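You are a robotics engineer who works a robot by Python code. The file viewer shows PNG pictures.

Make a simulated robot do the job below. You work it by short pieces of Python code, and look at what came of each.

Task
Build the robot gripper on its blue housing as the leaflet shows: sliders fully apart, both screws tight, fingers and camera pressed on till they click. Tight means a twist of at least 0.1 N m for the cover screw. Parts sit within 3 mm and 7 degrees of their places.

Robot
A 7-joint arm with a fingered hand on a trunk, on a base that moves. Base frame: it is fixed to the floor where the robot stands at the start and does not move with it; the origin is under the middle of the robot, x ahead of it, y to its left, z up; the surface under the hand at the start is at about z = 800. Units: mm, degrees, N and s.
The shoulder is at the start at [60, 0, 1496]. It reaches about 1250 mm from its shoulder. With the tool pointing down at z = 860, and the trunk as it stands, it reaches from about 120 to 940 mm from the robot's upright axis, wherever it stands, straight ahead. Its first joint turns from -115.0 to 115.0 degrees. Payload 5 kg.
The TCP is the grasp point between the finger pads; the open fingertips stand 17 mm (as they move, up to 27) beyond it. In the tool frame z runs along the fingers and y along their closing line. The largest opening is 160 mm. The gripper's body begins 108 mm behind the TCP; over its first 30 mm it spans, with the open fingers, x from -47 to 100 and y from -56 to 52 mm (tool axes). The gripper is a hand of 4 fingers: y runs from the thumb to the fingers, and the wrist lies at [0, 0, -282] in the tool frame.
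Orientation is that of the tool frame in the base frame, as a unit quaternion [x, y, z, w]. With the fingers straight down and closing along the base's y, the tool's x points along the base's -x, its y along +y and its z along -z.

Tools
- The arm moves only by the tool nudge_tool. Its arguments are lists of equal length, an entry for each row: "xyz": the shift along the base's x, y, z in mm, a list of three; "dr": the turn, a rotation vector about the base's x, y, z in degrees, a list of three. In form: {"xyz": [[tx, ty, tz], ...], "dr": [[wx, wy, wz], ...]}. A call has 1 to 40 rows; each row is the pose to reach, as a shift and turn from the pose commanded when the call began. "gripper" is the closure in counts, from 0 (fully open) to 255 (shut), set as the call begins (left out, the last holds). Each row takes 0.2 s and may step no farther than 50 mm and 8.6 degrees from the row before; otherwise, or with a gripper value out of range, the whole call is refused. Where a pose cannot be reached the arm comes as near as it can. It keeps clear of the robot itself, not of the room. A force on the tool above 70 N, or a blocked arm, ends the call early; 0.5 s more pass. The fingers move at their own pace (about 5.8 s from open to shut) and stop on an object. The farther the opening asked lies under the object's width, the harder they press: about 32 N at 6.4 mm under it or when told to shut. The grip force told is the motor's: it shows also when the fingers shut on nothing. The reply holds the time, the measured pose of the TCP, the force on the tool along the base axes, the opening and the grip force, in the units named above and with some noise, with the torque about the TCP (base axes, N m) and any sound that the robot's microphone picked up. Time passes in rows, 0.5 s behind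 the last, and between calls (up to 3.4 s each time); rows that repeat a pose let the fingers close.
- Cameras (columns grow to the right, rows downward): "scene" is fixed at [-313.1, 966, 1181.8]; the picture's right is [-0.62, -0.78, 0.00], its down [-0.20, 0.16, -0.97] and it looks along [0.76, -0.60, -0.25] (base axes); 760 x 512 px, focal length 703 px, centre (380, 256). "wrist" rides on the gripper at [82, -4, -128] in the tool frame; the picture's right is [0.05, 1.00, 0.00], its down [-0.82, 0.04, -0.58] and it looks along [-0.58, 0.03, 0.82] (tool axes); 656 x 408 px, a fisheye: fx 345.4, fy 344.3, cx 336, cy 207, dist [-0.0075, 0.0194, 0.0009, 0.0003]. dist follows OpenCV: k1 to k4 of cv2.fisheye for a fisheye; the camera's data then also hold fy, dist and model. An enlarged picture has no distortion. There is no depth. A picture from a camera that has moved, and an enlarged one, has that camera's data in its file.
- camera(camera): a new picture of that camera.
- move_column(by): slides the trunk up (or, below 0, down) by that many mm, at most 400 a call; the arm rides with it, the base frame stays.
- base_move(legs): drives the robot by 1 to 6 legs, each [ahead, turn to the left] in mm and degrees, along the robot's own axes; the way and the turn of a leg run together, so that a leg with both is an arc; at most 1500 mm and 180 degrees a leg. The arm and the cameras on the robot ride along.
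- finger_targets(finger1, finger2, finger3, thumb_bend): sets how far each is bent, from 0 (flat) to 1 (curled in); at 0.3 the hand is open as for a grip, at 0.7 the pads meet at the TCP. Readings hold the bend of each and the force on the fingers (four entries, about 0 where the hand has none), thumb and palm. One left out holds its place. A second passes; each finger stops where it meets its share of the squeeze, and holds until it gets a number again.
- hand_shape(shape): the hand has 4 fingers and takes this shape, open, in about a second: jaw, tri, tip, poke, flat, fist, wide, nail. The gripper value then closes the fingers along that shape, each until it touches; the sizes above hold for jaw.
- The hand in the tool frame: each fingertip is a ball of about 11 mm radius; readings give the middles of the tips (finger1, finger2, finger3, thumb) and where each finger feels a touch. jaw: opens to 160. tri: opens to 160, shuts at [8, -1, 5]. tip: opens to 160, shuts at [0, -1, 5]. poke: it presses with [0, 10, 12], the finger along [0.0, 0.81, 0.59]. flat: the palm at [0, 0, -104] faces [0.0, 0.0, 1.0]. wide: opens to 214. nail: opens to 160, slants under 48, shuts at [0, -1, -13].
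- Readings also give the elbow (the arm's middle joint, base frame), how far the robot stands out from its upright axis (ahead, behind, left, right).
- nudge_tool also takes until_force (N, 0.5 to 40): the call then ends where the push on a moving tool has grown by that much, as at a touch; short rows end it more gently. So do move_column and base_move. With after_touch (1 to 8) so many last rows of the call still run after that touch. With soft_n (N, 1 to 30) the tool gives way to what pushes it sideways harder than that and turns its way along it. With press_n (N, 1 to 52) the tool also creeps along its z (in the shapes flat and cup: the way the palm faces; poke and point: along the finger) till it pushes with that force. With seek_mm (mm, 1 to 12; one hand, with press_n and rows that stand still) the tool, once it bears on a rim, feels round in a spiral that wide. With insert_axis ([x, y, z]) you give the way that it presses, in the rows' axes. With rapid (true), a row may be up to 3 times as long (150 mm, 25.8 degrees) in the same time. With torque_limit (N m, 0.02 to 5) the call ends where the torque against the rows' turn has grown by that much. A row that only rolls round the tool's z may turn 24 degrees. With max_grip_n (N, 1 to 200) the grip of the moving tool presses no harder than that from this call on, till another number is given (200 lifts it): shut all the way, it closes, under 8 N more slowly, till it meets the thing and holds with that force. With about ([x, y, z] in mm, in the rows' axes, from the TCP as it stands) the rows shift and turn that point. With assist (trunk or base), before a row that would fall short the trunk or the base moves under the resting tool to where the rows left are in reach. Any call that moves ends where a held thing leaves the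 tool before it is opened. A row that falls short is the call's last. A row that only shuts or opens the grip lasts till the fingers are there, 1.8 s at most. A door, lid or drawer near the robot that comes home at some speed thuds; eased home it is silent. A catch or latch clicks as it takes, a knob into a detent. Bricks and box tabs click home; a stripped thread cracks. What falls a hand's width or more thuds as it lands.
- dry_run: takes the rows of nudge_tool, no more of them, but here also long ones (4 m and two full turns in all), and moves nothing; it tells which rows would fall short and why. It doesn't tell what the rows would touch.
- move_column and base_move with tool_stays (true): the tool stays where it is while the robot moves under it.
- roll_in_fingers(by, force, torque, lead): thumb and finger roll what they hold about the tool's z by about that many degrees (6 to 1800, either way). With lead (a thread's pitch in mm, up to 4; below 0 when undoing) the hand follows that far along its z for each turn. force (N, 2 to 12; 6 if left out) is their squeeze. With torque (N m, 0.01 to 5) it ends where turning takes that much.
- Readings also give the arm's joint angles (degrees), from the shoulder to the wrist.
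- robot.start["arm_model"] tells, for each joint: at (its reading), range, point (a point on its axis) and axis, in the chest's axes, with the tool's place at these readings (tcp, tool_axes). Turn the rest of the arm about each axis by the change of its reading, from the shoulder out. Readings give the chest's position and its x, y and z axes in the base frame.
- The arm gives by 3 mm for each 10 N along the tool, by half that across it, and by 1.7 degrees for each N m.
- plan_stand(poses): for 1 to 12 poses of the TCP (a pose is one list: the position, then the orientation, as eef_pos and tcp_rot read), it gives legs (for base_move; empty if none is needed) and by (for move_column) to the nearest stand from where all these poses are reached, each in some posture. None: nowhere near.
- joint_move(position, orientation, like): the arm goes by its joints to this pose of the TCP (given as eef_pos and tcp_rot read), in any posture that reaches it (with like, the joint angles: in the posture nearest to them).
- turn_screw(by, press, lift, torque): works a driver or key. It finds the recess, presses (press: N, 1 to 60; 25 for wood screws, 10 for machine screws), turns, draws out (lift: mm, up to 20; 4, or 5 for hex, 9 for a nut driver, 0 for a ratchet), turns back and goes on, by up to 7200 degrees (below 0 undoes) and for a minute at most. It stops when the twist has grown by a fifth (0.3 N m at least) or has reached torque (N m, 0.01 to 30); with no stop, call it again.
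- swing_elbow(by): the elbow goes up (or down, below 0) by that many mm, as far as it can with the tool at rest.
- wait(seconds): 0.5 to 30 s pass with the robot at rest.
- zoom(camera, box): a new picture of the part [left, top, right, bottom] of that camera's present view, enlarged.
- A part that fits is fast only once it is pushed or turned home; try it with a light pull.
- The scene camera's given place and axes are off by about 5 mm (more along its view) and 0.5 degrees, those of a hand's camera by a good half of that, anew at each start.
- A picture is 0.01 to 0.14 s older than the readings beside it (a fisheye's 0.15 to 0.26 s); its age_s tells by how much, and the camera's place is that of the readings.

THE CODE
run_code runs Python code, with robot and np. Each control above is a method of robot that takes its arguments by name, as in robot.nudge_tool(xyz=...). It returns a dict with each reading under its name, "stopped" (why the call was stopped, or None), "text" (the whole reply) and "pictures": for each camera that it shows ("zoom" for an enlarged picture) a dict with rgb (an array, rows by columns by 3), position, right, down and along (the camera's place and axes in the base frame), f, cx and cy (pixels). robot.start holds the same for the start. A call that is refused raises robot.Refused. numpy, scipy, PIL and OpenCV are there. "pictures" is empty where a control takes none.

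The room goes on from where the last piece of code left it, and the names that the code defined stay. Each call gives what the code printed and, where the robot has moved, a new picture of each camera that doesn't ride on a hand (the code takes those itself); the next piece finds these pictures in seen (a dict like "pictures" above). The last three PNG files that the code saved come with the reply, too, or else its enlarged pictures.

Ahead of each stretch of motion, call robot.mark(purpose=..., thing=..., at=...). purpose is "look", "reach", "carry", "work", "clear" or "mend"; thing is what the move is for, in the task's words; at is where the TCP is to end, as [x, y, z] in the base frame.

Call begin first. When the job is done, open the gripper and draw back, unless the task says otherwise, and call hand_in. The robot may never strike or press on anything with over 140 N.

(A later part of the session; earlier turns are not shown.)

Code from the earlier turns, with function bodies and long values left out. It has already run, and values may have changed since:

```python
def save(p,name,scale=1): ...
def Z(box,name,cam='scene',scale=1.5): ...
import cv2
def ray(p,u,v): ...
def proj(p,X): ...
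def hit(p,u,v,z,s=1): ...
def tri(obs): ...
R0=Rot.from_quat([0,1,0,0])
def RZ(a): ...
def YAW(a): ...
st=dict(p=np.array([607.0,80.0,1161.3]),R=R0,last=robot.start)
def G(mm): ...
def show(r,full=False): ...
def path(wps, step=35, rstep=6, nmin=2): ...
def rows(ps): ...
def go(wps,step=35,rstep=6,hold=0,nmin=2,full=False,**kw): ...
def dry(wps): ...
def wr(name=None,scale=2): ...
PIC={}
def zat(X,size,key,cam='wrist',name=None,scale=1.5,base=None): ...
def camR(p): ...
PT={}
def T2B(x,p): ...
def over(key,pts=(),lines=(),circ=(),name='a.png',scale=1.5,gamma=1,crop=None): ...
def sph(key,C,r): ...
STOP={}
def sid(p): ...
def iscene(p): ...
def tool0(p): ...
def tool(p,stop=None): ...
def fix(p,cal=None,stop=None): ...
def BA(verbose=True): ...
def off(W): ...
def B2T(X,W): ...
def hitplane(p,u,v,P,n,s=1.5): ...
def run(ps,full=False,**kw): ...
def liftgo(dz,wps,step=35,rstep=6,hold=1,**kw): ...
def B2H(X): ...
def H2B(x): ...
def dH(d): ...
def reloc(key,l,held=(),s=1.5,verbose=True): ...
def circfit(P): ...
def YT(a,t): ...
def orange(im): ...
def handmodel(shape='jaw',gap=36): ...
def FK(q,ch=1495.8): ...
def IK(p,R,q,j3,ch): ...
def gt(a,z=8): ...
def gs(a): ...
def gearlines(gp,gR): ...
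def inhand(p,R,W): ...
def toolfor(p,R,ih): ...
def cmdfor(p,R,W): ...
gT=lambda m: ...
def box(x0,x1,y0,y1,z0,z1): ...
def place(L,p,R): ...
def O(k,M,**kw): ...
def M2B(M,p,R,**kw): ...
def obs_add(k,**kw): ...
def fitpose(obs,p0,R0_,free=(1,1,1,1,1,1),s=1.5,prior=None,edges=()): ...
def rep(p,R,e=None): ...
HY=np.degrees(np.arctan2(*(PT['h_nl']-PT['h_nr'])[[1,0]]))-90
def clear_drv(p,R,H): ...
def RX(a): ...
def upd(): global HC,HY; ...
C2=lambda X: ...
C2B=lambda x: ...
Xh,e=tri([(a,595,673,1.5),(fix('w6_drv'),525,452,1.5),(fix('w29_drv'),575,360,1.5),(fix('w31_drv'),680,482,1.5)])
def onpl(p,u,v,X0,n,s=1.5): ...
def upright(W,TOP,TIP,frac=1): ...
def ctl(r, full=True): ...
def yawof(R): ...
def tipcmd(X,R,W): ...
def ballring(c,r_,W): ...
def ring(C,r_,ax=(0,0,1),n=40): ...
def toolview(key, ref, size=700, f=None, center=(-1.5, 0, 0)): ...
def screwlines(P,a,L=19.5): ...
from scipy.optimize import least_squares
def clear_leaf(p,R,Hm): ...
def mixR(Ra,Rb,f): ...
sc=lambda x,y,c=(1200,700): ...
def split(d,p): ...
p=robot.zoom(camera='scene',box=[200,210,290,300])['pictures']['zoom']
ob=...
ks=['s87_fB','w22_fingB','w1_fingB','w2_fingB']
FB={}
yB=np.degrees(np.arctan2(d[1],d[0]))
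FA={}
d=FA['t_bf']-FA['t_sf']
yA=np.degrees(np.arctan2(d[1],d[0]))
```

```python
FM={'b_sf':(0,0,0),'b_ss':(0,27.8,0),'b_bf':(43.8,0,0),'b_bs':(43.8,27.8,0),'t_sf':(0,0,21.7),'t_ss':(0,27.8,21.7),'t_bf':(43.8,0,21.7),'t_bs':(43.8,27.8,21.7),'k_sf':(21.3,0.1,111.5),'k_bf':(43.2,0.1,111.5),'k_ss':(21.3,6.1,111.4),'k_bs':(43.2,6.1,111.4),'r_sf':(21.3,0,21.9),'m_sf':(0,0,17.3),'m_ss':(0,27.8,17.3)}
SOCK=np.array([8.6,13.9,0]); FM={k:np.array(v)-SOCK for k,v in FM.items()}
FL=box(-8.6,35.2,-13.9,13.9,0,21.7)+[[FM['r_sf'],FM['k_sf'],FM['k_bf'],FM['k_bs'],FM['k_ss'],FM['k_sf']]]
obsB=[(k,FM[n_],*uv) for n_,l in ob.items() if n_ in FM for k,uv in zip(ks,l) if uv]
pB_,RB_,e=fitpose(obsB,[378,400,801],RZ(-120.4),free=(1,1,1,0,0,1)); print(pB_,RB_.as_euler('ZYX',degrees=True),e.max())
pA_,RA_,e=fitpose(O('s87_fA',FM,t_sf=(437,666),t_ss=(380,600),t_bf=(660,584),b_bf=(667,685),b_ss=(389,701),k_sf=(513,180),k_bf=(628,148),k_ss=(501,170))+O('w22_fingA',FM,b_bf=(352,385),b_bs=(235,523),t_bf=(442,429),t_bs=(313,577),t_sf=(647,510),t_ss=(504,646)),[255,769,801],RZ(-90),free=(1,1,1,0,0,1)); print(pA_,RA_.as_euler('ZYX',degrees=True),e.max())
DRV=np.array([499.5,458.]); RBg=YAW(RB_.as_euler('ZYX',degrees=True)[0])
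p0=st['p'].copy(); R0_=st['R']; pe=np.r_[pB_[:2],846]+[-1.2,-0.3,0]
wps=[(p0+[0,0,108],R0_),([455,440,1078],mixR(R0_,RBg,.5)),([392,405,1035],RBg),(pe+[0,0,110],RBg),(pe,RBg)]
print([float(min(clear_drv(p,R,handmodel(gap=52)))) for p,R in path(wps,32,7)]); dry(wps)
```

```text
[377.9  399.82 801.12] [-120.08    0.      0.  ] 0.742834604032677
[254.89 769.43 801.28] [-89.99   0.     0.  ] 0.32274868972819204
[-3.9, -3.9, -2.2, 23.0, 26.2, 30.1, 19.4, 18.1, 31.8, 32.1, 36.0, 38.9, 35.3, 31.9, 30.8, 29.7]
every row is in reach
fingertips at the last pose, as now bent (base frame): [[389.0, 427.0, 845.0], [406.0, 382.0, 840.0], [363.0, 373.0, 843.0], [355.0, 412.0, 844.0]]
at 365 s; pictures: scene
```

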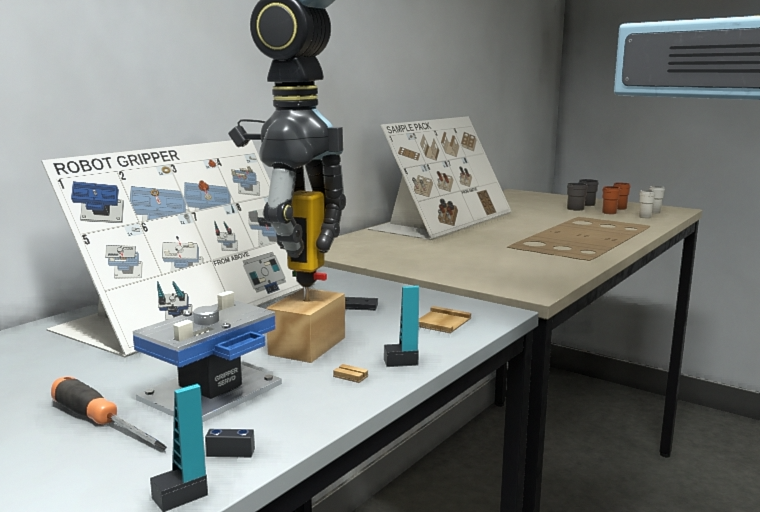

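```python
robot.mark(purpose='clear',thing='electric screwdriver',at=[496,461,1068])
r=run([(p0,R0_)],gripper=G(64)); print(r['fingertips'])
if r['finger_gap']>58:
    sh=R0_.apply([0,3,0])*[1,1,0]
    r=run([(p0+sh*min(1,z/20)+[0,0,z],R0_) for z in (10,35,65,92)])
    robot.mark(purpose='reach',thing='right gripper finger',at=[float(pe[0]),float(pe[1]),821])
    r=go(wps,32,7,hold=3,gripper=G(48))
    zat(pB_+[0,0,30],170,'s88',cam='scene',name='a.png')
    zat(pB_+[0,0,30],120,'w88'); over('w88',name='b.png',gamma=.7)
```

```text
t 368.2 cmd [495.53 461.64 959.78] meas [496.1, 460.1, 960.8] rerr [-0.12 -0.5  -0.46] F [2.0, -2.4, 1.6] T [-0.11, -0.01, 0.0] gap 67.1 grip 0.0 stop None
   {'mean force': [0.45, -0.94, 0.85], 'touch': [[21.5, 40.5, 5.7], [-0.7, 43.6, 6.9], [-20.8, 41.2, 6.1], None], "joints allow a turn about the tool's z of": [110.0, -330.0]}
[[29.4, 41.3, 6.4], [0.0, 53.4, 5.9], [-30.2, 41.5, 5.8], [0.1, -44.5, 3.7]]
t 369.5 cmd [ 496.96  459.01 1051.78] meas [496.6, 460.1, 1053.0] rerr [ 0.07 -0.33 -0.35] F [0.3, -0.5, -0.4] T [-0.02, -0.05, -0.01] gap 68.0 grip 0.0 stop None
   {"joints allow a turn about the tool's z of": [110.0, -330.0]}
t 373.0 cmd [376.7  399.52 846.  ] meas [375.7, 398.9, 846.1] rerr [ 0.45  0.13 -0.33] F [0.3, 0.0, -0.1] T [0.0, 0.0, 0.03] gap 47.5 grip 0.1 stop None
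   {'mean force': [0.05, -0.35, -0.15], "joints allow a turn about the tool's z of": [160.0, -330.0]}
at 373 s; pictures: scene, a.png, b.png
```

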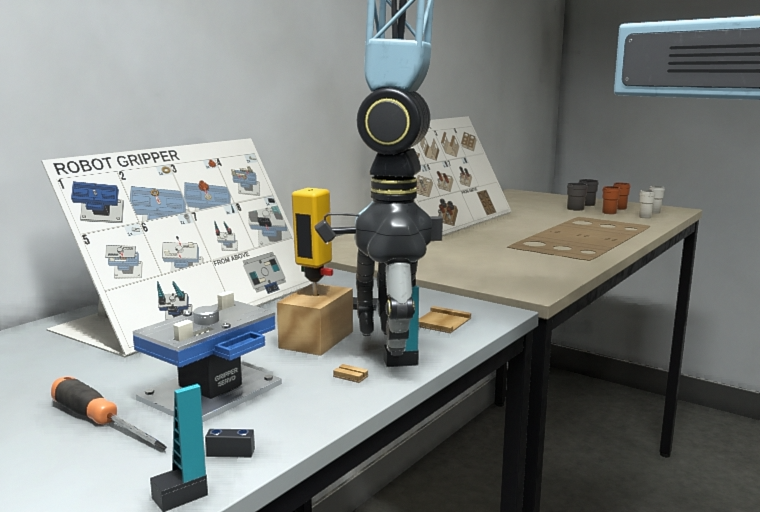

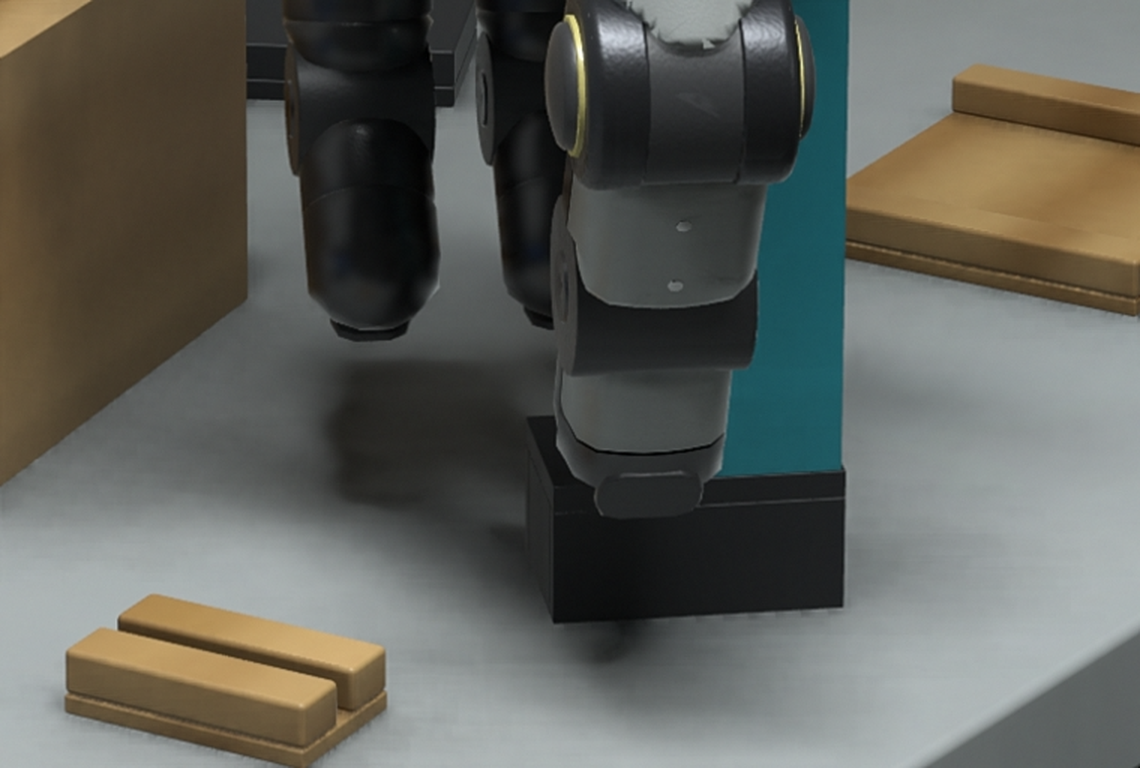

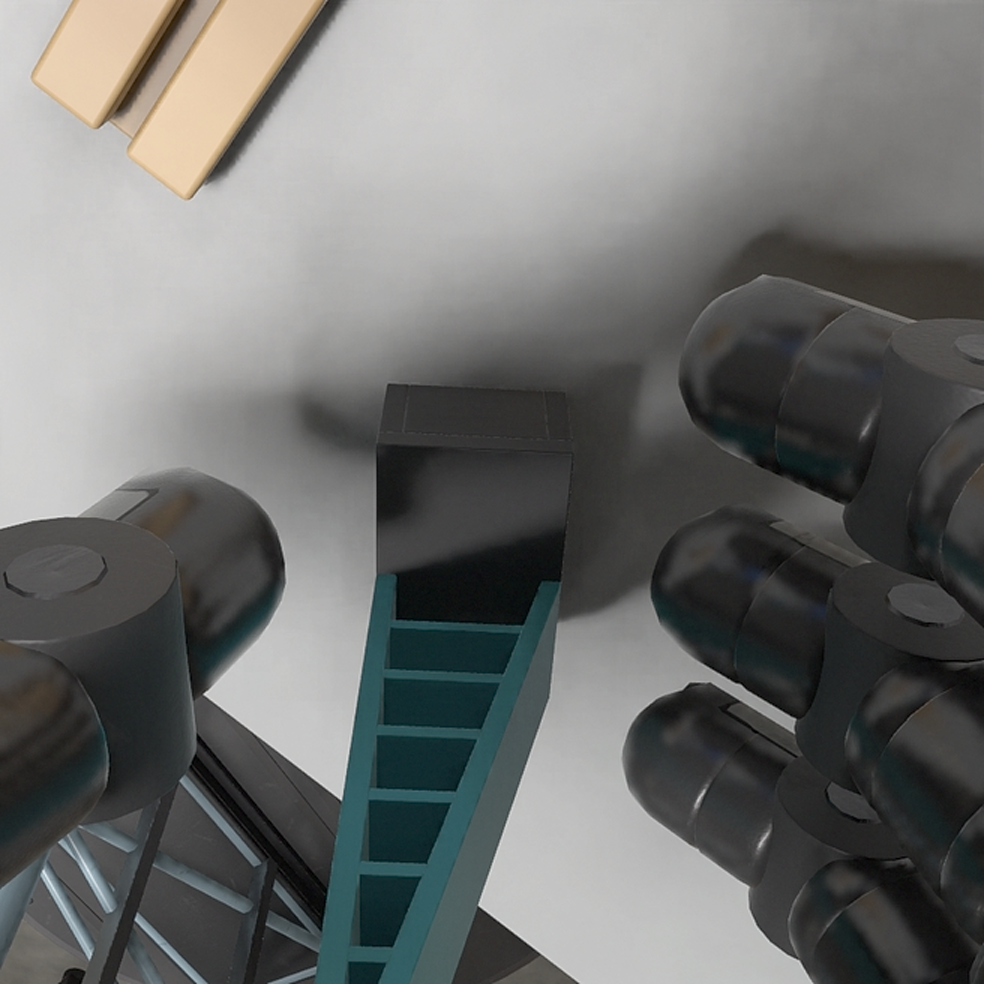

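```python
zat([510,437,915],360,'s88_drv',cam='scene',name='a.png')
wr('b.png')
```

```text
at 373 s; pictures: a.png, b.png
```

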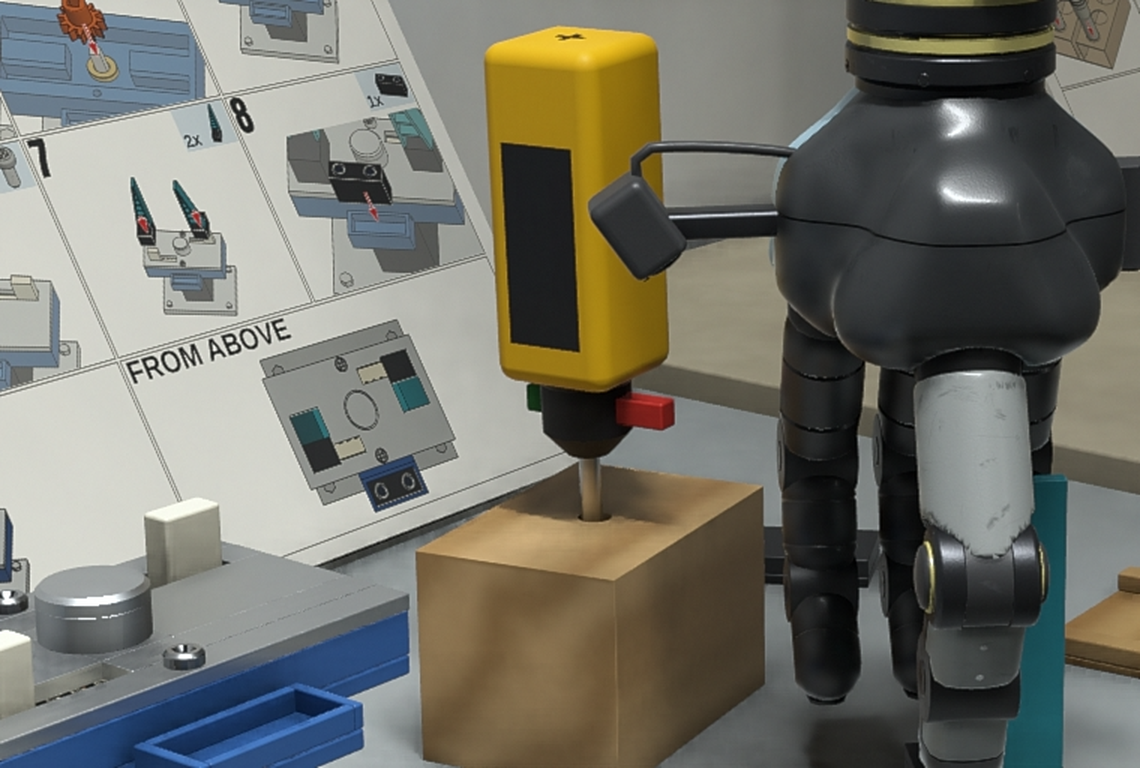

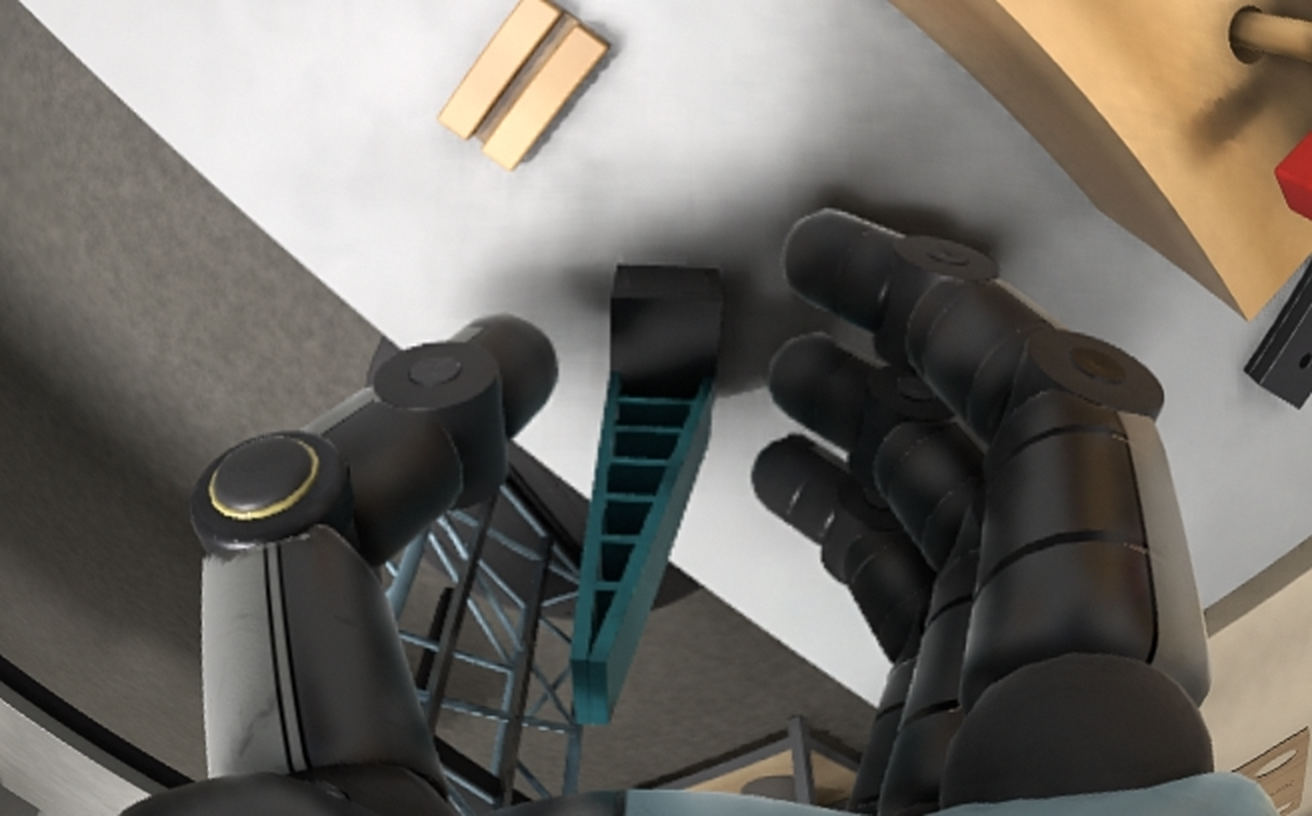

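```python
Xh3=hit(fix('s88_drv'),594,518,870.73,1.5); c1=hit(fix('s88_drv'),615,581,870.7,1.5); c2=hit(fix('s88_drv'),763,487,870.7,1.5)
print('block shift',Xh3-Xh,np.linalg.norm(Xh3-Xh),np.degrees(np.arctan2(*(c2-c1)[1::-1])),np.degrees(np.arctan2(*(PT['bl_tr']-PT['bl_tl'])[1::-1])))
DRV=Xh3[:2]+[-1,2]
BW=lambda n_,p=None,R=None:(pB_ if p is None else p)+(RB_ if R is None else R).apply(FM[n_])
reloc('w88',[(BW('b_sf'),386,383),(BW('b_ss'),567,393),(BW('t_sf'),376,445),(BW('t_ss'),573,453)])
ih=inhand(pB_,RB_,'w88'); print(ih[0],(ih[1]*R0.inv()).as_rotvec(degrees=True))
pg,Rgc=cmdfor(np.r_[pB_[:2],821.6]-RBg.apply([0,0.5,0]),RBg,'w88'); p0=st['p'].copy()
r=run([(p0+(pg-p0)*[min(1,2*f),min(1,2*f),f],Rgc) for f in (.2,.4,.6,.78,.9,1)],gripper=G(42),until_force=3)
if not r['stopped']:
    r=robot.finger_targets(finger2=0.72,thumb_bend=0.72); show(r,True)
zat(pB_+[0,0,30],170,'s89',cam='scene',name='a.png')
zat(pB_+[0,0,40],120,'w89'); over('w89',name='b.png',gamma=.7)
```

```text
block shift [ 13.6  -24.61   0.  ] 28.113017251609584 -61.48507908824595 -62.11465406462439
reloc [ 0.93  0.22 -1.12 -0.01  0.   -0.01] res [0.18 0.19 0.16 0.12] tool [377.11 399.   846.72] cmd-tool [-0.41  0.51 -0.72]
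[ 0.91  0.46 45.6 ] [-0.24 -0.24 -0.32]
t 374.6 cmd [377.06 400.58 820.88] meas [376.9, 400.3, 822.4] rerr [ 0.07  0.07 -0.75] F [0.0, -0.8, -1.2] T [-0.01, -0.01, -0.02] gap 42.3 grip 0.1 stop None
   {"joints allow a turn about the tool's z of": [170.0, -330.0]}
t 375.7 cmd [377.06 400.58 820.88] meas [376.3, 400.0, 824.1] rerr [ 0.03 -0.09 -0.65] F [-1.0, 0.3, 4.3] T [-0.03, -0.06, 0.03] gap 40.2 grip 15.5 stop None
   {'mean force': [-0.36, 0.18, 1.58], 'touch': [None, [0.1, 22.7, 8.7], [-29.5, 22.6, 6.5], [-0.3, -5.0, 5.9]]}
time: 375.7
eef_pos: [376.3, 400.0, 824.1]
tcp_rot: [0.868, 0.497, 0.0, 0.003]
wrist_force: [-1.0, 0.3, 4.3]
mean force: [-0.36, 0.18, 1.58]
torque: [-0.03, -0.06, 0.03]
finger_gap: 40.2
grasp_force: 15.5
shape: fingers
bend: [0.59, 0.59, 0.59, 0.7]
finger forces: [0.0, 14.7, 0.6, 0.1, 16.4, 0.0]
fingertips: [[30.3, 32.7, 6.3], [0.1, 30.9, 8.7], [-29.0, 32.5, 7.4], [-0.3, -14.3, 4.7]]
touch: [-, [0.1, 22.7, 8.7], [-29.5, 22.6, 6.5], [-0.3, -5.0, 5.9]]
joint angles: [-52.7, 59.2, -1.0, 118.7, 13.9, 2.4, 68.7]
elbow: [333.9, 357.6, 1564.9]
trunk travel left (down, up): [-701.0, 289.0]
robot x, y, heading: [0.7, -1.3, -0.1]
stands out: [466.0, 310.0, 501.0, 350.0]
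chest position: [-0.1, 1.3, 1346.0]
chest axes: [[1.0, 0.0001, 0.0], [-0.0001, 1.0, -0.0002], [0.0, 0.0002, 1.0]]
at 376 s; pictures: scene, a.png, b.png
```

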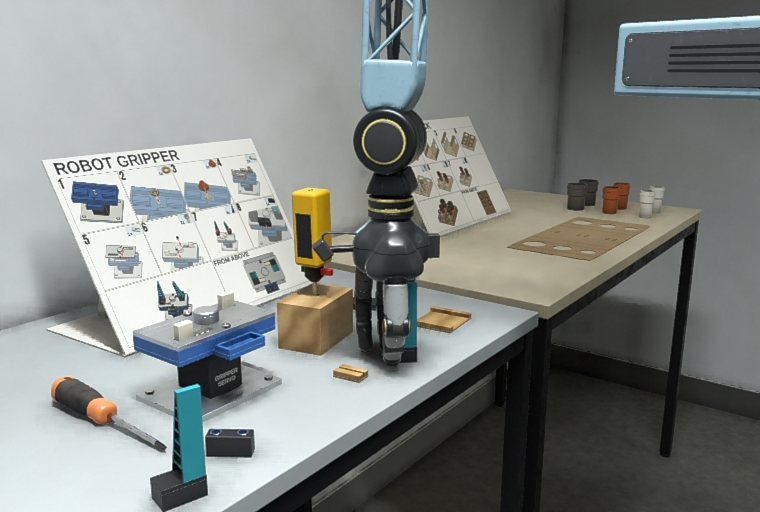

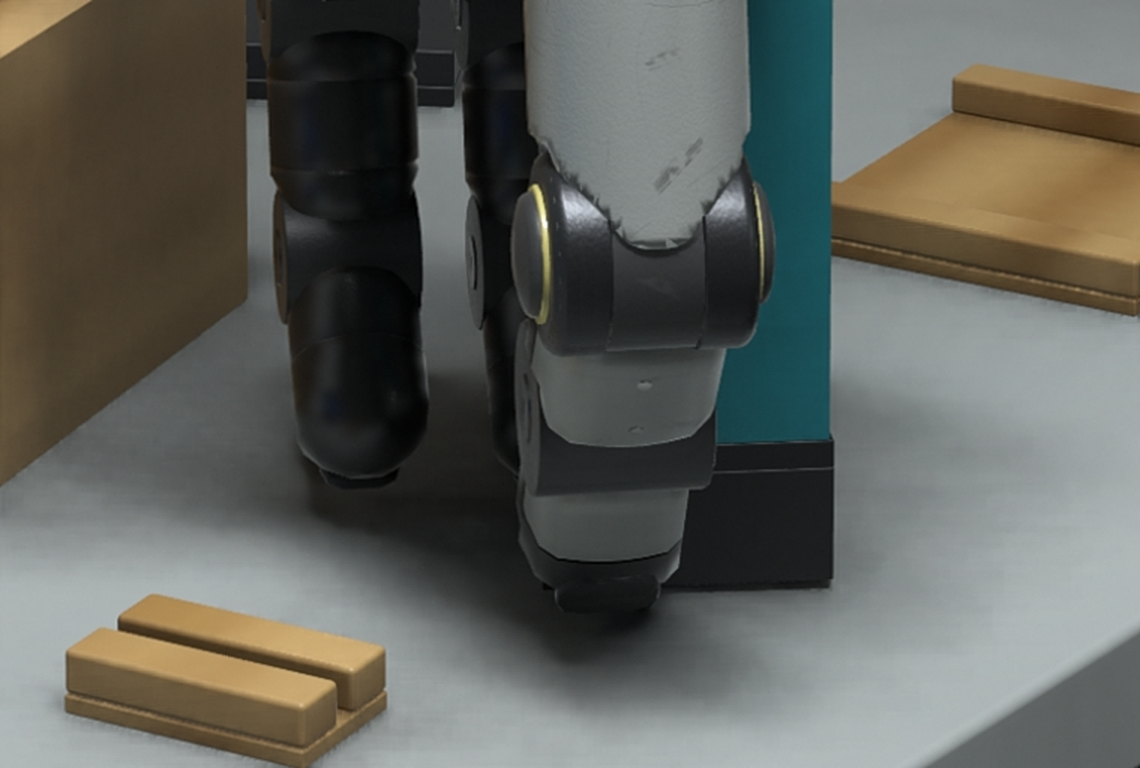

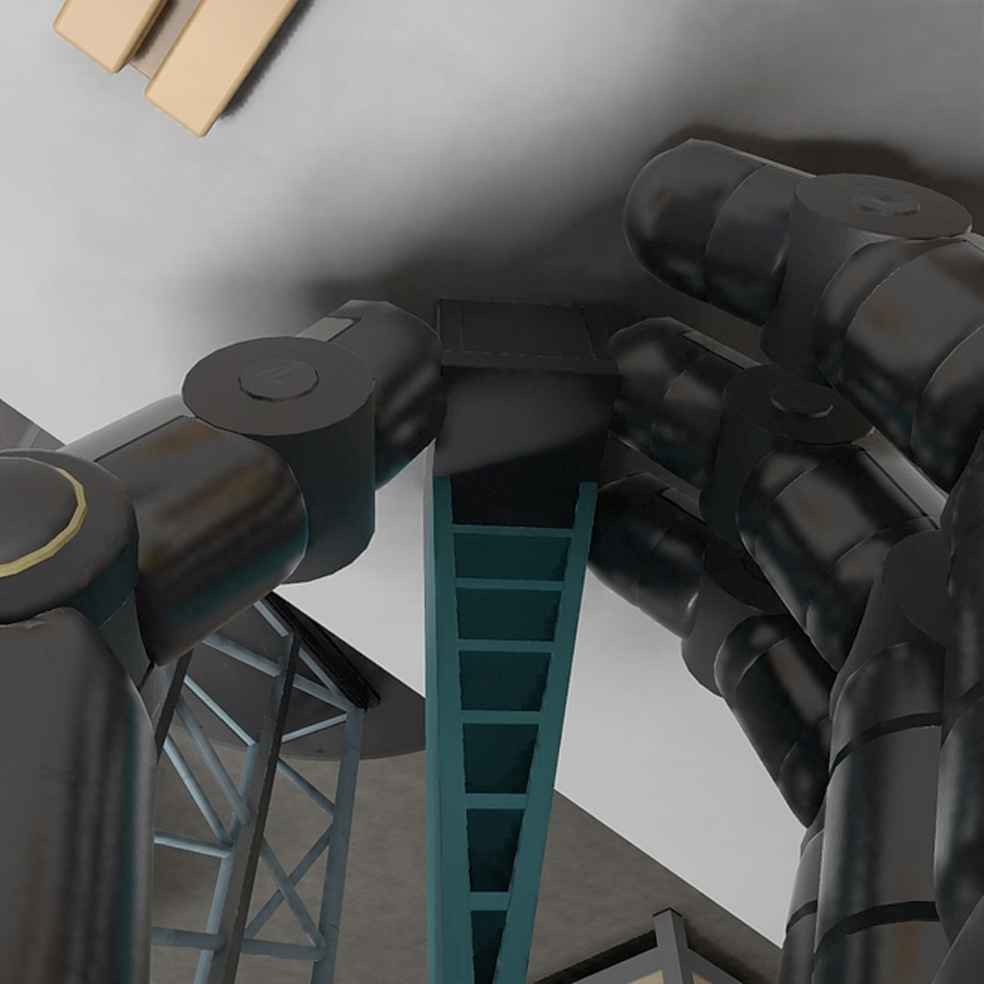

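```python
p_,R_,e=fitpose(O('w89',FM,b_sf=(439,298),b_ss=(604,304),t_sf=(441,363),t_ss=(619,375),r_sf=(434,477))+O('s89',FM,t_bf=(834,438),b_bf=(832,579)),pB_+[7,-4,1],RB_); ih=inhand(p_,R_,'w89'); print(p_,R_.as_euler('ZYX',degrees=True),e,ih[0])
# far post from the scene and stored hand-camera pictures
PM={'a':(-5,10,0),'b':(5,10,0),'c':(5,-10,0),'d':(-5,-10,0)}
PF=H2B([23.4,-52.0,23.0]); RFar=RZ(HY+180)
pt,Rt=toolfor(PF+[0,0,9],RFar,ih); pe,Re=cmdfor(pt,Rt,'w89'); pe=pt+[-1.2,0,-0.5]; print(pe)
p0=st['p'].copy(); R0_=st['R']
wps=[(p0+[-3,6,60],R0_),([375,470,935],mixR(R0_,Re,.3)),([410,560,958],mixR(R0_,Re,.75)),(pe+[-12,0,16],Re),(pe,Re)]
cl=[float(min(clear_drv(p,R,handmodel(gap=42)))) for p,R in path(wps,28,6)]; print(cl)
if min(cl)>12:
    robot.mark(purpose='carry',thing='right gripper finger onto the far post',at=[float(pe[0]),float(pe[1]),918])
    r=liftgo([4,12],wps,step=28,rstep=6,hold=3); print(r['fingertips'],r.get('touch'),r['finger forces'])
    zat(PF+[0,0,35],190,'s90',cam='scene'); over('s90',name='a.png',gamma=.7)
    zat(PF+[0,0,10],80,'w90'); over('w90',name='b.png',gamma=.6)
    zat(PF+[0,0,60],130,'w90b'); over('w90b',name='c.png',gamma=.6)
```

```text
[384.65 396.16 802.12] [-120.87   -0.16   -1.47] [0.37 0.61 0.33 0.5  0.08 0.63 0.32] [-1.3   8.94 21.31]
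[479.84 600.25 942.43]
[28.9, 33.0, 35.2, 28.6, 23.3, 23.2, 24.4, 34.5, 48.2, 57.8, 59.3, 65.0, 65.2, 63.2]
t 379.4 cmd [479.84 600.25 942.43] meas [480.8, 600.5, 945.7] rerr [ 0.37 -0.27 -0.1 ] F [-0.5, -0.2, -1.4] T [-0.01, -0.02, 0.02] gap 40.2 grip 15.5 stop None
   {'mean force': [0.4, 0.06, -0.68], 'touch': [None, [0.0, 24.0, 8.6], [-29.8, 23.0, 6.5], [-0.1, -4.0, 6.2]], "joints allow a turn about the tool's z of": [80.0, -340.0]}
[[30.3, 32.7, 6.3], [0.1, 30.9, 8.7], [-29.0, 32.5, 7.4], [-0.3, -14.3, 4.7]] [None, [0.0, 24.0, 8.6], [-29.8, 23.0, 6.5], [-0.1, -4.0, 6.2]] [0.1, 14.9, 0.5, 0.1, 15.5, 0.1]
at 379 s; pictures: scene, a.png, b.png, c.png
```

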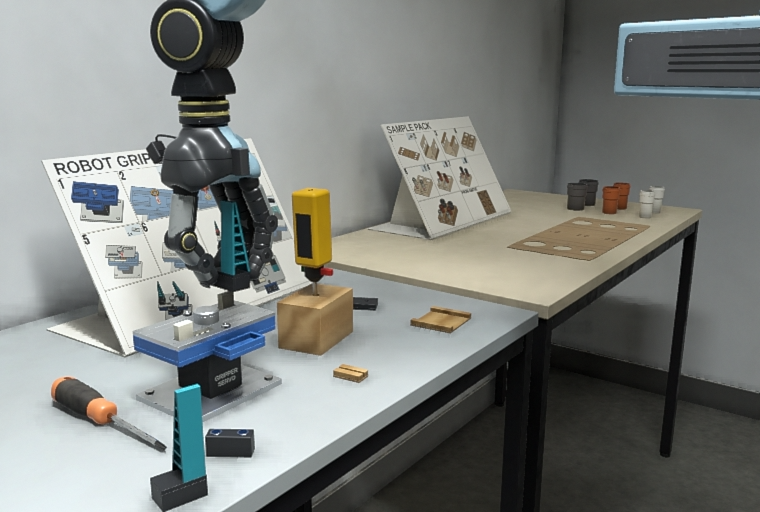

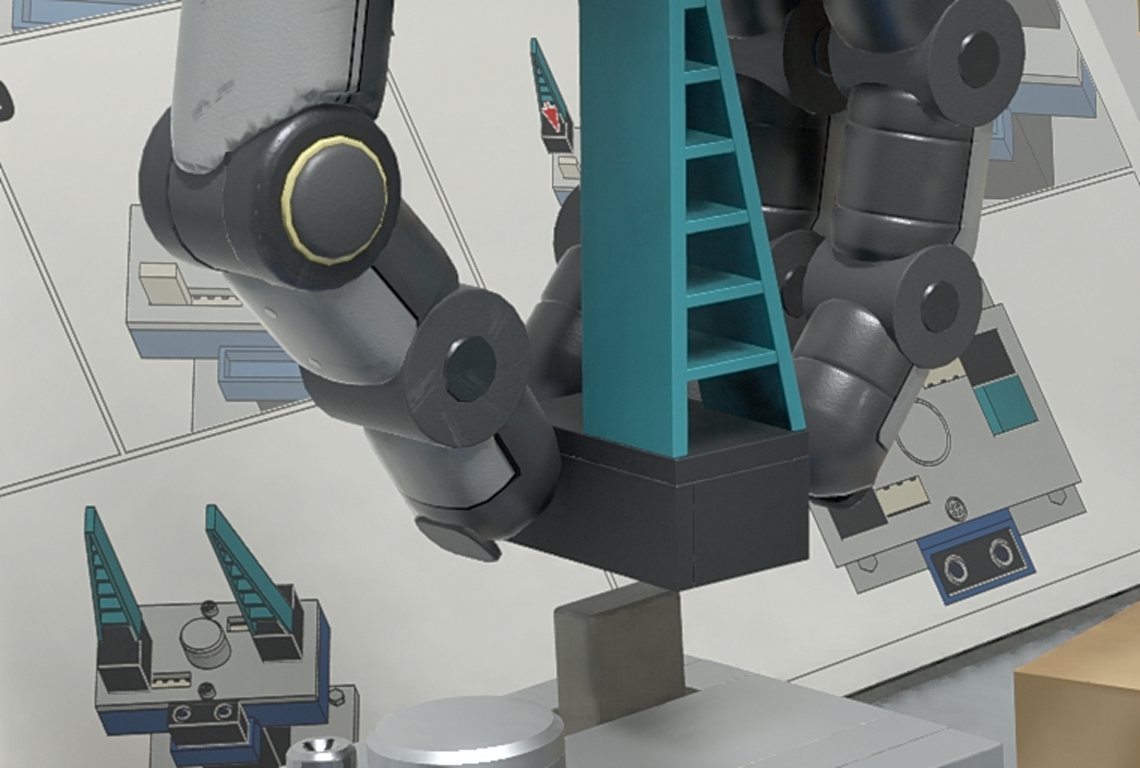

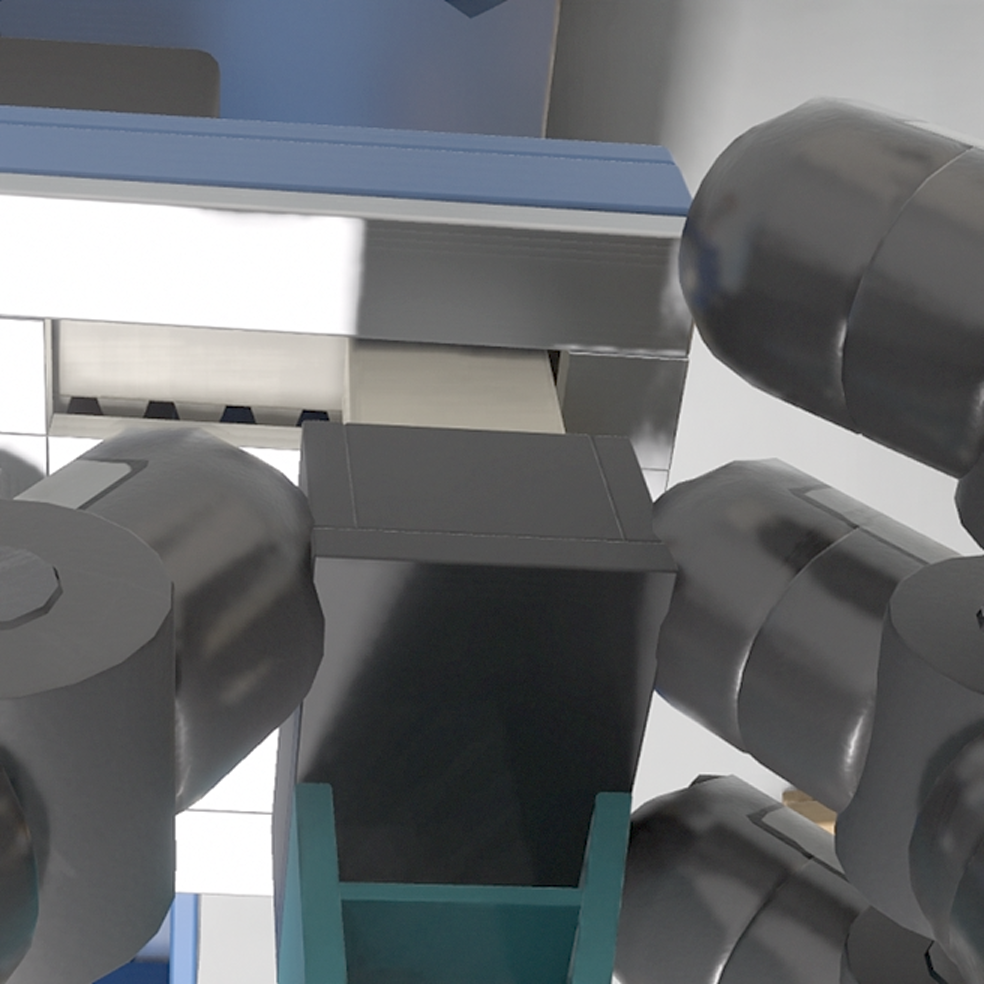

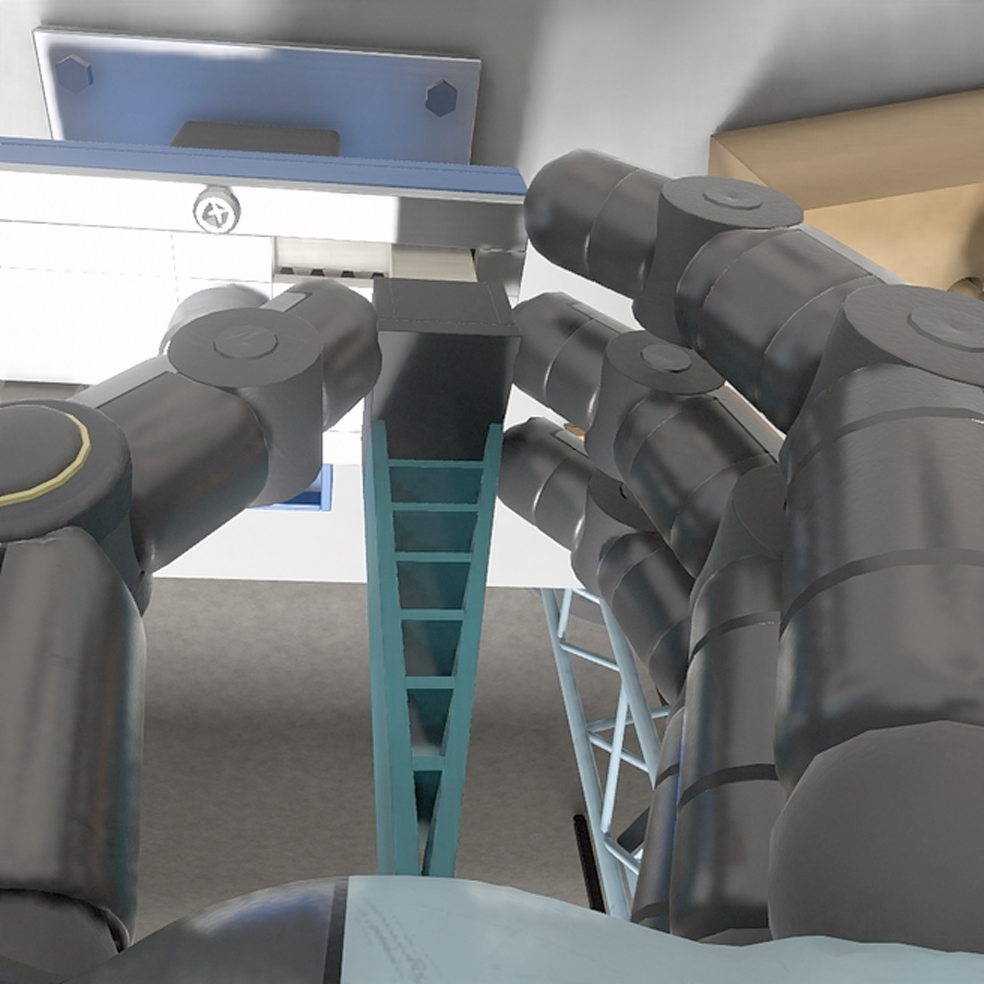

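```python
reloc('w55_h',[(H2B([35.3,-0.4,5]),468,490),(H2B([41.7,-75.1,5]),981,614),('w55',H2B([41.7,74.3,5]),617,130)])
PM={'fl':(5,10,0),'nl':(-5,10,0),'nr':(-5,-10,0),'fr':(5,-10,0)}
oP=O('s86_cover',PM,fl=(719,138),nl=(764,154),nr=(875,117),fr=(829,102))+O('w55_h',PM,fl=(767,681),fr=(896,720),nr=(856,794),nl=(727,754))+O('w44_cR',PM,fl=(111,244),fr=(324,314),nr=(328,412),nl=(117,349))
pP,RP,e=fitpose(oP+oP[:4]*2,PF,RZ(HY),free=(1,1,1,0,0,1)); rep(pP,RP,e[:12])
SLf=hit(fix('w55_h'),522,568,894.9,1.5); print('slot corner',B2H(SLf))
reloc('w90',[('w90b',H2B([35.45,0,9.6]),214,211),(SLf,48,319)])
ex=H2B([1,0,0])-H2B([0,0,0])
print('post edges',[B2H(onpl(fix('w90'),u,v,pP+ex*4.5,ex)) for u,v in [(347,338),(344,422),(548,349),(565,432)]])
o90=O('w90',FM,b_sf=(302,421),b_ss=(628,436),t_sf=(313,557),t_ss=(677,572),r_sf=(298,783))+O('s90',FM,t_bf=(677,459),b_bf=(681,591),t_bs=(808,431),b_bs=(810,558),r_sf=(584,436))
p_,R_,e=fitpose(o90,PF+[0,0,9],RFar,edges=[('s90',[FM['r_sf'],FM['k_sf']],579,5),('s90',[FM['t_bf']-[.6,0,0],FM['k_bf']],666,5),('w90b',[FM['r_sf'],FM['k_sf']],392,872)]); rep(p_,R_,e)
print('seams',[R_.inv().apply(onpl(fix('w90'),u,v,p_+R_.apply(FM['b_sf']),R_.apply([1,0,0]))-p_) for u,v in [(343,424),(357,527),(590,434),(625,540)]])
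PL=box(-5,5,-10,10,-18,0)
over('s90',lines=place(FL,p_,R_)+place(PL,pP,RP),name='a.png',gamma=.7); over('w90',lines=place(FL,p_,R_)+place(PL,pP,RP),name='b.png',gamma=.6)
```

```text
reloc [ 2.48  0.54  0.85 -0.02 -0.08  0.1 ] res [0.27 0.23 0.09] tool [ 407.09  704.9  1032.5 ] cmd-tool [  72.75 -104.65  -90.07]
[ 22.86 -51.72  22.68] [0.02 0.   0.  ] [0.51 0.29 0.3  0.25 0.15 0.73 0.53 0.57 0.39 0.86 0.62 0.28]
slot corner [ 28.93 -12.17   4.99]
reloc [ 0.01  1.44 -1.38  0.03 -0.02  0.02] res [0.48 0.52] tool [481.43 601.3  943.92] cmd-tool [-1.59 -1.06 -1.49]
post edges [array([ 27.36, -41.07,   3.01]), array([ 27.36, -40.65,  21.33]), array([ 27.36, -60.8 ,   2.94]), array([ 27.36, -60.7 ,  20.95])]
[ 24.73 -50.49  33.6 ] [179.45   0.25  -2.46] [ 0.13  0.34  0.16  0.31  0.46  0.27  0.3   0.19  0.12  0.19  0.58 -0.38  0.16]
seams [array([ -8.6 , -10.46,  -0.05]), array([ -8.6 , -10.25,  17.11]), array([-8.6 , 10.34, -0.16]), array([-8.6 , 10.36, 17.56])]
at 379 s; pictures: a.png, b.png
```

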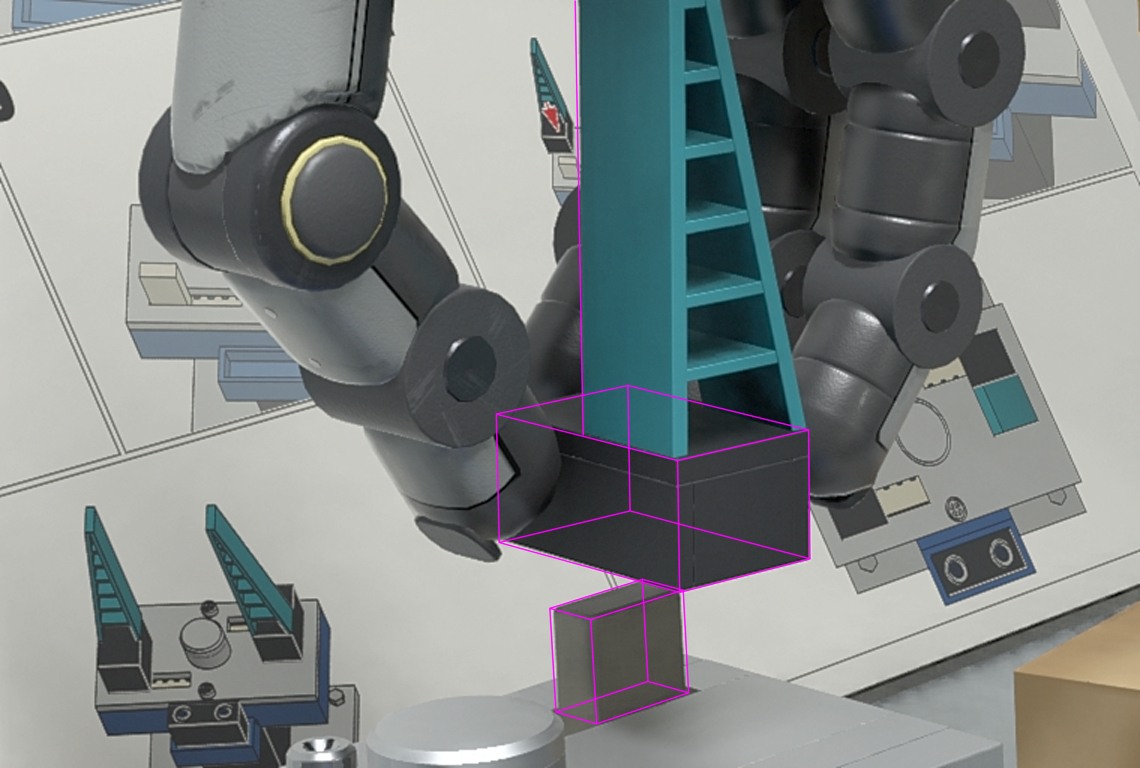

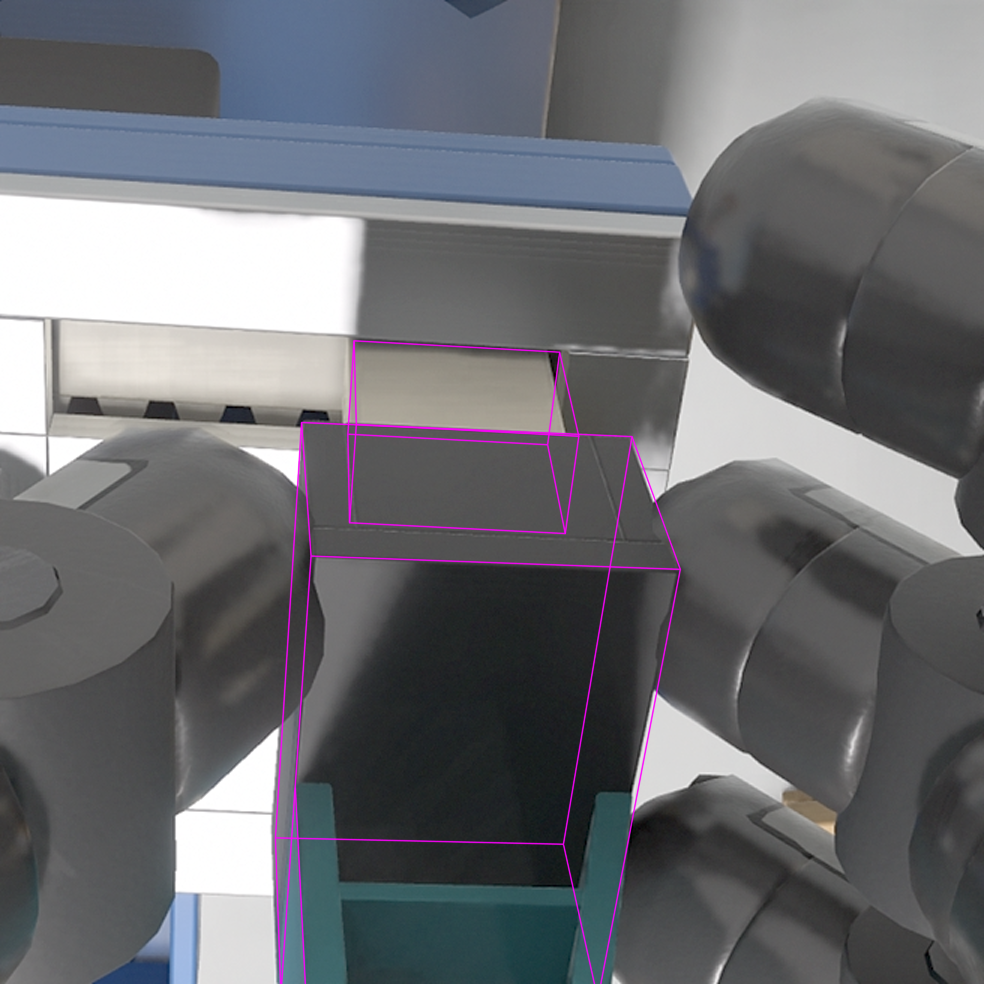

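```python
def reloc2(key,pts=(),edges=(),s=1.5,rs=.15):
    k0=sid(PIC[key])
    def res(x):
        out=[]; F={}
        for k,X,u,v in pts:
            F.setdefault(k,fix(k,stop={k0:x})); o,d=ray(F[k],u/s,v/s); w=X-o; out+=list((w-d*(w@d))/.15)
        for k,(A_,B_),u,v in edges:
            F.setdefault(k,fix(k,stop={k0:x})); o,d=ray(F[k],u/s,v/s); nn=np.cross(B_-A_,d); out.append((A_-o)@nn/np.linalg.norm(nn)/.15)
        return np.r_[out,x/np.array([1.5,1.5,1.5,rs,rs,rs])]
    q=least_squares(res,np.zeros(6)); STOP[k0]=q.x; m=3*len(pts)
    print('reloc',q.x,'res',np.linalg.norm(q.fun[:m].reshape(-1,3),axis=1)*.15,q.fun[m:-6]*.15,'cmd-tool',st['p']-tool(key)[0])
EH=lambda a,b:(H2B(a),H2B(b))
Efar=EH([41.7,-70,4.9],[41.7,70,4.9]); Eright=EH([-40,-74.7,4.9],[40,-74.9,4.9]); Efarb=EH([41.9,-70,0],[41.9,70,0])
EPl=(pP+RP.apply([4.4,9.9,0]),pP+RP.apply([4.4,9.9,-18])); EPr=(pP+RP.apply([4.4,-9.9,0]),pP+RP.apply([4.4,-9.9,-18]))
reloc2('w90',[('w90b',H2B([35.55,0,9.6]),214,211)],[('w90',Efar,5,195),('w90',Efar,675,236.5),('w90',Eright,688,360),('w90',Eright,666,490),('w90',EPl,346,338),('w90',EPl,343,422),('w90',EPr,548,349),('w90',EPr,565,432)])
eo=[('s90',[FM['r_sf'],FM['k_sf']],579,5),('s90',[FM['t_bf']-[.6,0,0],FM['k_bf']],666,5),('w90b',[FM['r_sf'],FM['k_sf']],392,872)]
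p_,R_,e=fitpose(o90,PF+[0,0,9],RFar,edges=eo); rep(p_,R_,e)
print('slot',B2H(hit(fix('w90'),568,352,894.9,1.5)),B2H(hit(fix('w90'),48,319,894.9,1.5)),B2H(hit(fix('w90'),48,436,894.9,1.5)),B2H(hit(fix('s86_cover'),896,238,894.9,1.5)),B2H(hit(fix('s86_cover'),884,197,894.9,1.5)),B2H(hit(fix('s86_cover'),438,304,899.5,1.5)))
ih=inhand(p_,R_,'w90'); print(ih[0])
```

```text
reloc [ 1.21  0.89 -1.03  0.31  0.03  0.35] res [0.87] [-0.6  -0.29  0.05  0.18 -0.17 -0.5   0.16  0.14] cmd-tool [-2.79 -0.51 -1.84]
[ 25.39 -51.23  33.2 ] [179.29  -0.02  -2.72] [ 0.07  0.31  0.29  0.23  0.38  0.17  0.22  0.22  0.14  0.17  0.45 -0.43  0.05]
slot [ 29.12 -63.11   4.99] [ 29.12 -12.95   4.99] [ 16.69 -12.72   4.99] [ 16.79 -63.     4.99] [ 31.77 -74.37   4.99] [33.9   1.05  9.59]
[-1.26  8.45 21.33]
at 379 s; pictures: none, as the robot has not moved
```

```python
Hm=cv2.getPerspectiveTransform(np.float32([(740,625),(1104,513),(1221,773),(862,901)]),np.float32([(41.9,74.7),(41.9,-74.7),(-41.9,-74.7),(-41.9,74.7)]))
pts={'R far l':(1032,569),'R far r':(1098,550),'R near l':(1094,707),'R near r':(1156,686),'slotR f':(975,600),'slotR n':(992,639),'L near l':(869,859),'L near r':(936,836),'L far l':(807,718),'L far r':(876,696),'slotL f':(981,766),'slotL n':(998,805),'screwF':(935,588),'screwN':(1036,815)}
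for k,v in pts.items(): print(k,cv2.perspectiveTransform(np.float32([[v]]),Hm)[0,0])
reloc2('w90',[('w90b',H2B([35.3,0,9.1]),214,211)],[('w90',Efar,5,195),('w90',Efar,675,236.5),('w90',Eright,688,360),('w90',Eright,666,490),('w90',EPl,346,338),('w90',EPl,343,422),('w90',EPr,548,349),('w90',EPr,565,432)],rs=.3)
p_,R_,e=fitpose(o90,PF+[0,0,9],RFar,edges=eo); rep(p_,R_,e)
```

```text
R far l [ 32.41 -38.12]
R far r [ 31.94 -66.09]
R near l [-11.51 -38.18]
R near r [-11.51 -64.9 ]
slotR f [ 28.76 -12.05]
slotR n [ 16.5 -11.9]
L near l [-31.55  65.99]
L near r [-31.68  39.32]
L far l [11.32 65.85]
L far r [11.21 38.57]
slotL f [-17.11  12.47]
slotL n [-29.19  12.6 ]
screwF [35.54  0.51]
screwN [-35.46   0.6 ]
reloc [ 1.15  0.57 -1.3   0.64 -0.    0.5 ] res [0.75] [-0.7  -0.12 -0.02  0.13 -0.17 -0.4   0.16  0.23] cmd-tool [-2.73 -0.18 -1.57]
[ 25.32 -51.34  33.03] [179.1   -0.35  -3.02] [ 0.01  0.37  0.48  0.26  0.49  0.13  0.19  0.26  0.23  0.2   0.35 -0.46 -0.04]
at 379 s; pictures: none, as the robot has not moved
```

```python
Efar=EH([41.3,-70,4.9],[41.3,70,4.9])
reloc2('w90',[('w90b',H2B([35.3,0,9.1]),214,211)],[('w90',Efar,5,195),('w90',Efar,675,236.5),('w90',Eright,688,360),('w90',Eright,666,490),('w90',EPl,346,338),('w90',EPl,343,422),('w90',EPr,548,349),('w90',EPr,565,432)],rs=.1)
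p_,R_,e=fitpose(o90,PF+[0,0,9],RFar,edges=eo); rep(p_,R_,e); ih=inhand(p_,R_,'w90')
SL1=hit(fix('w90'),568,352,894.9,1.5); SL2=hit(fix('w90'),48,319,894.9,1.5); SCF=hit(fix('w90b'),214,211,899.0,1.5)
TGT=pP+ex*0.4
pt,Rt=toolfor(TGT+[0,0,2.0],RFar,ih); pe,Re=cmdfor(pt,Rt,'w90')
r=go([(pe,Re)],5,hold=3)
zat(PF+[0,0,25],150,'s91',cam='scene'); over('s91',name='a.png',gamma=.7)
zat(PF+[0,0,5]+RP.apply([0,12,0]),100,'w91'); over('w91',name='b.png',gamma=.7)
```

```text
reloc [ 0.88  0.87 -1.11  0.16  0.02  0.18] res [0.77] [-0.41 -0.33  0.12  0.2  -0.13 -0.5   0.1   0.04] cmd-tool [-2.46 -0.48 -1.76]
[ 25.17 -51.17  33.34] [179.1    0.08  -2.62] [ 0.03  0.29  0.28  0.23  0.42  0.18  0.24  0.25  0.15  0.2   0.44 -0.4   0.07]
t 380.9 cmd [477.78 600.12 933.34] meas [476.7, 598.9, 935.4] rerr [ 0.05 -0.56 -0.51] F [0.3, -0.1, -0.1] T [0.02, -0.02, -0.02] gap 40.2 grip 14.8 stop None
   {'mean force': [0.35, 0.18, -0.39], 'touch': [None, [0.2, 23.2, 9.0], [-30.3, 22.9, 6.6], [0.2, -4.2, 6.3]], "joints allow a turn about the tool's z of": [80.0, -340.0]}
at 381 s; pictures: scene, a.png, b.png
```

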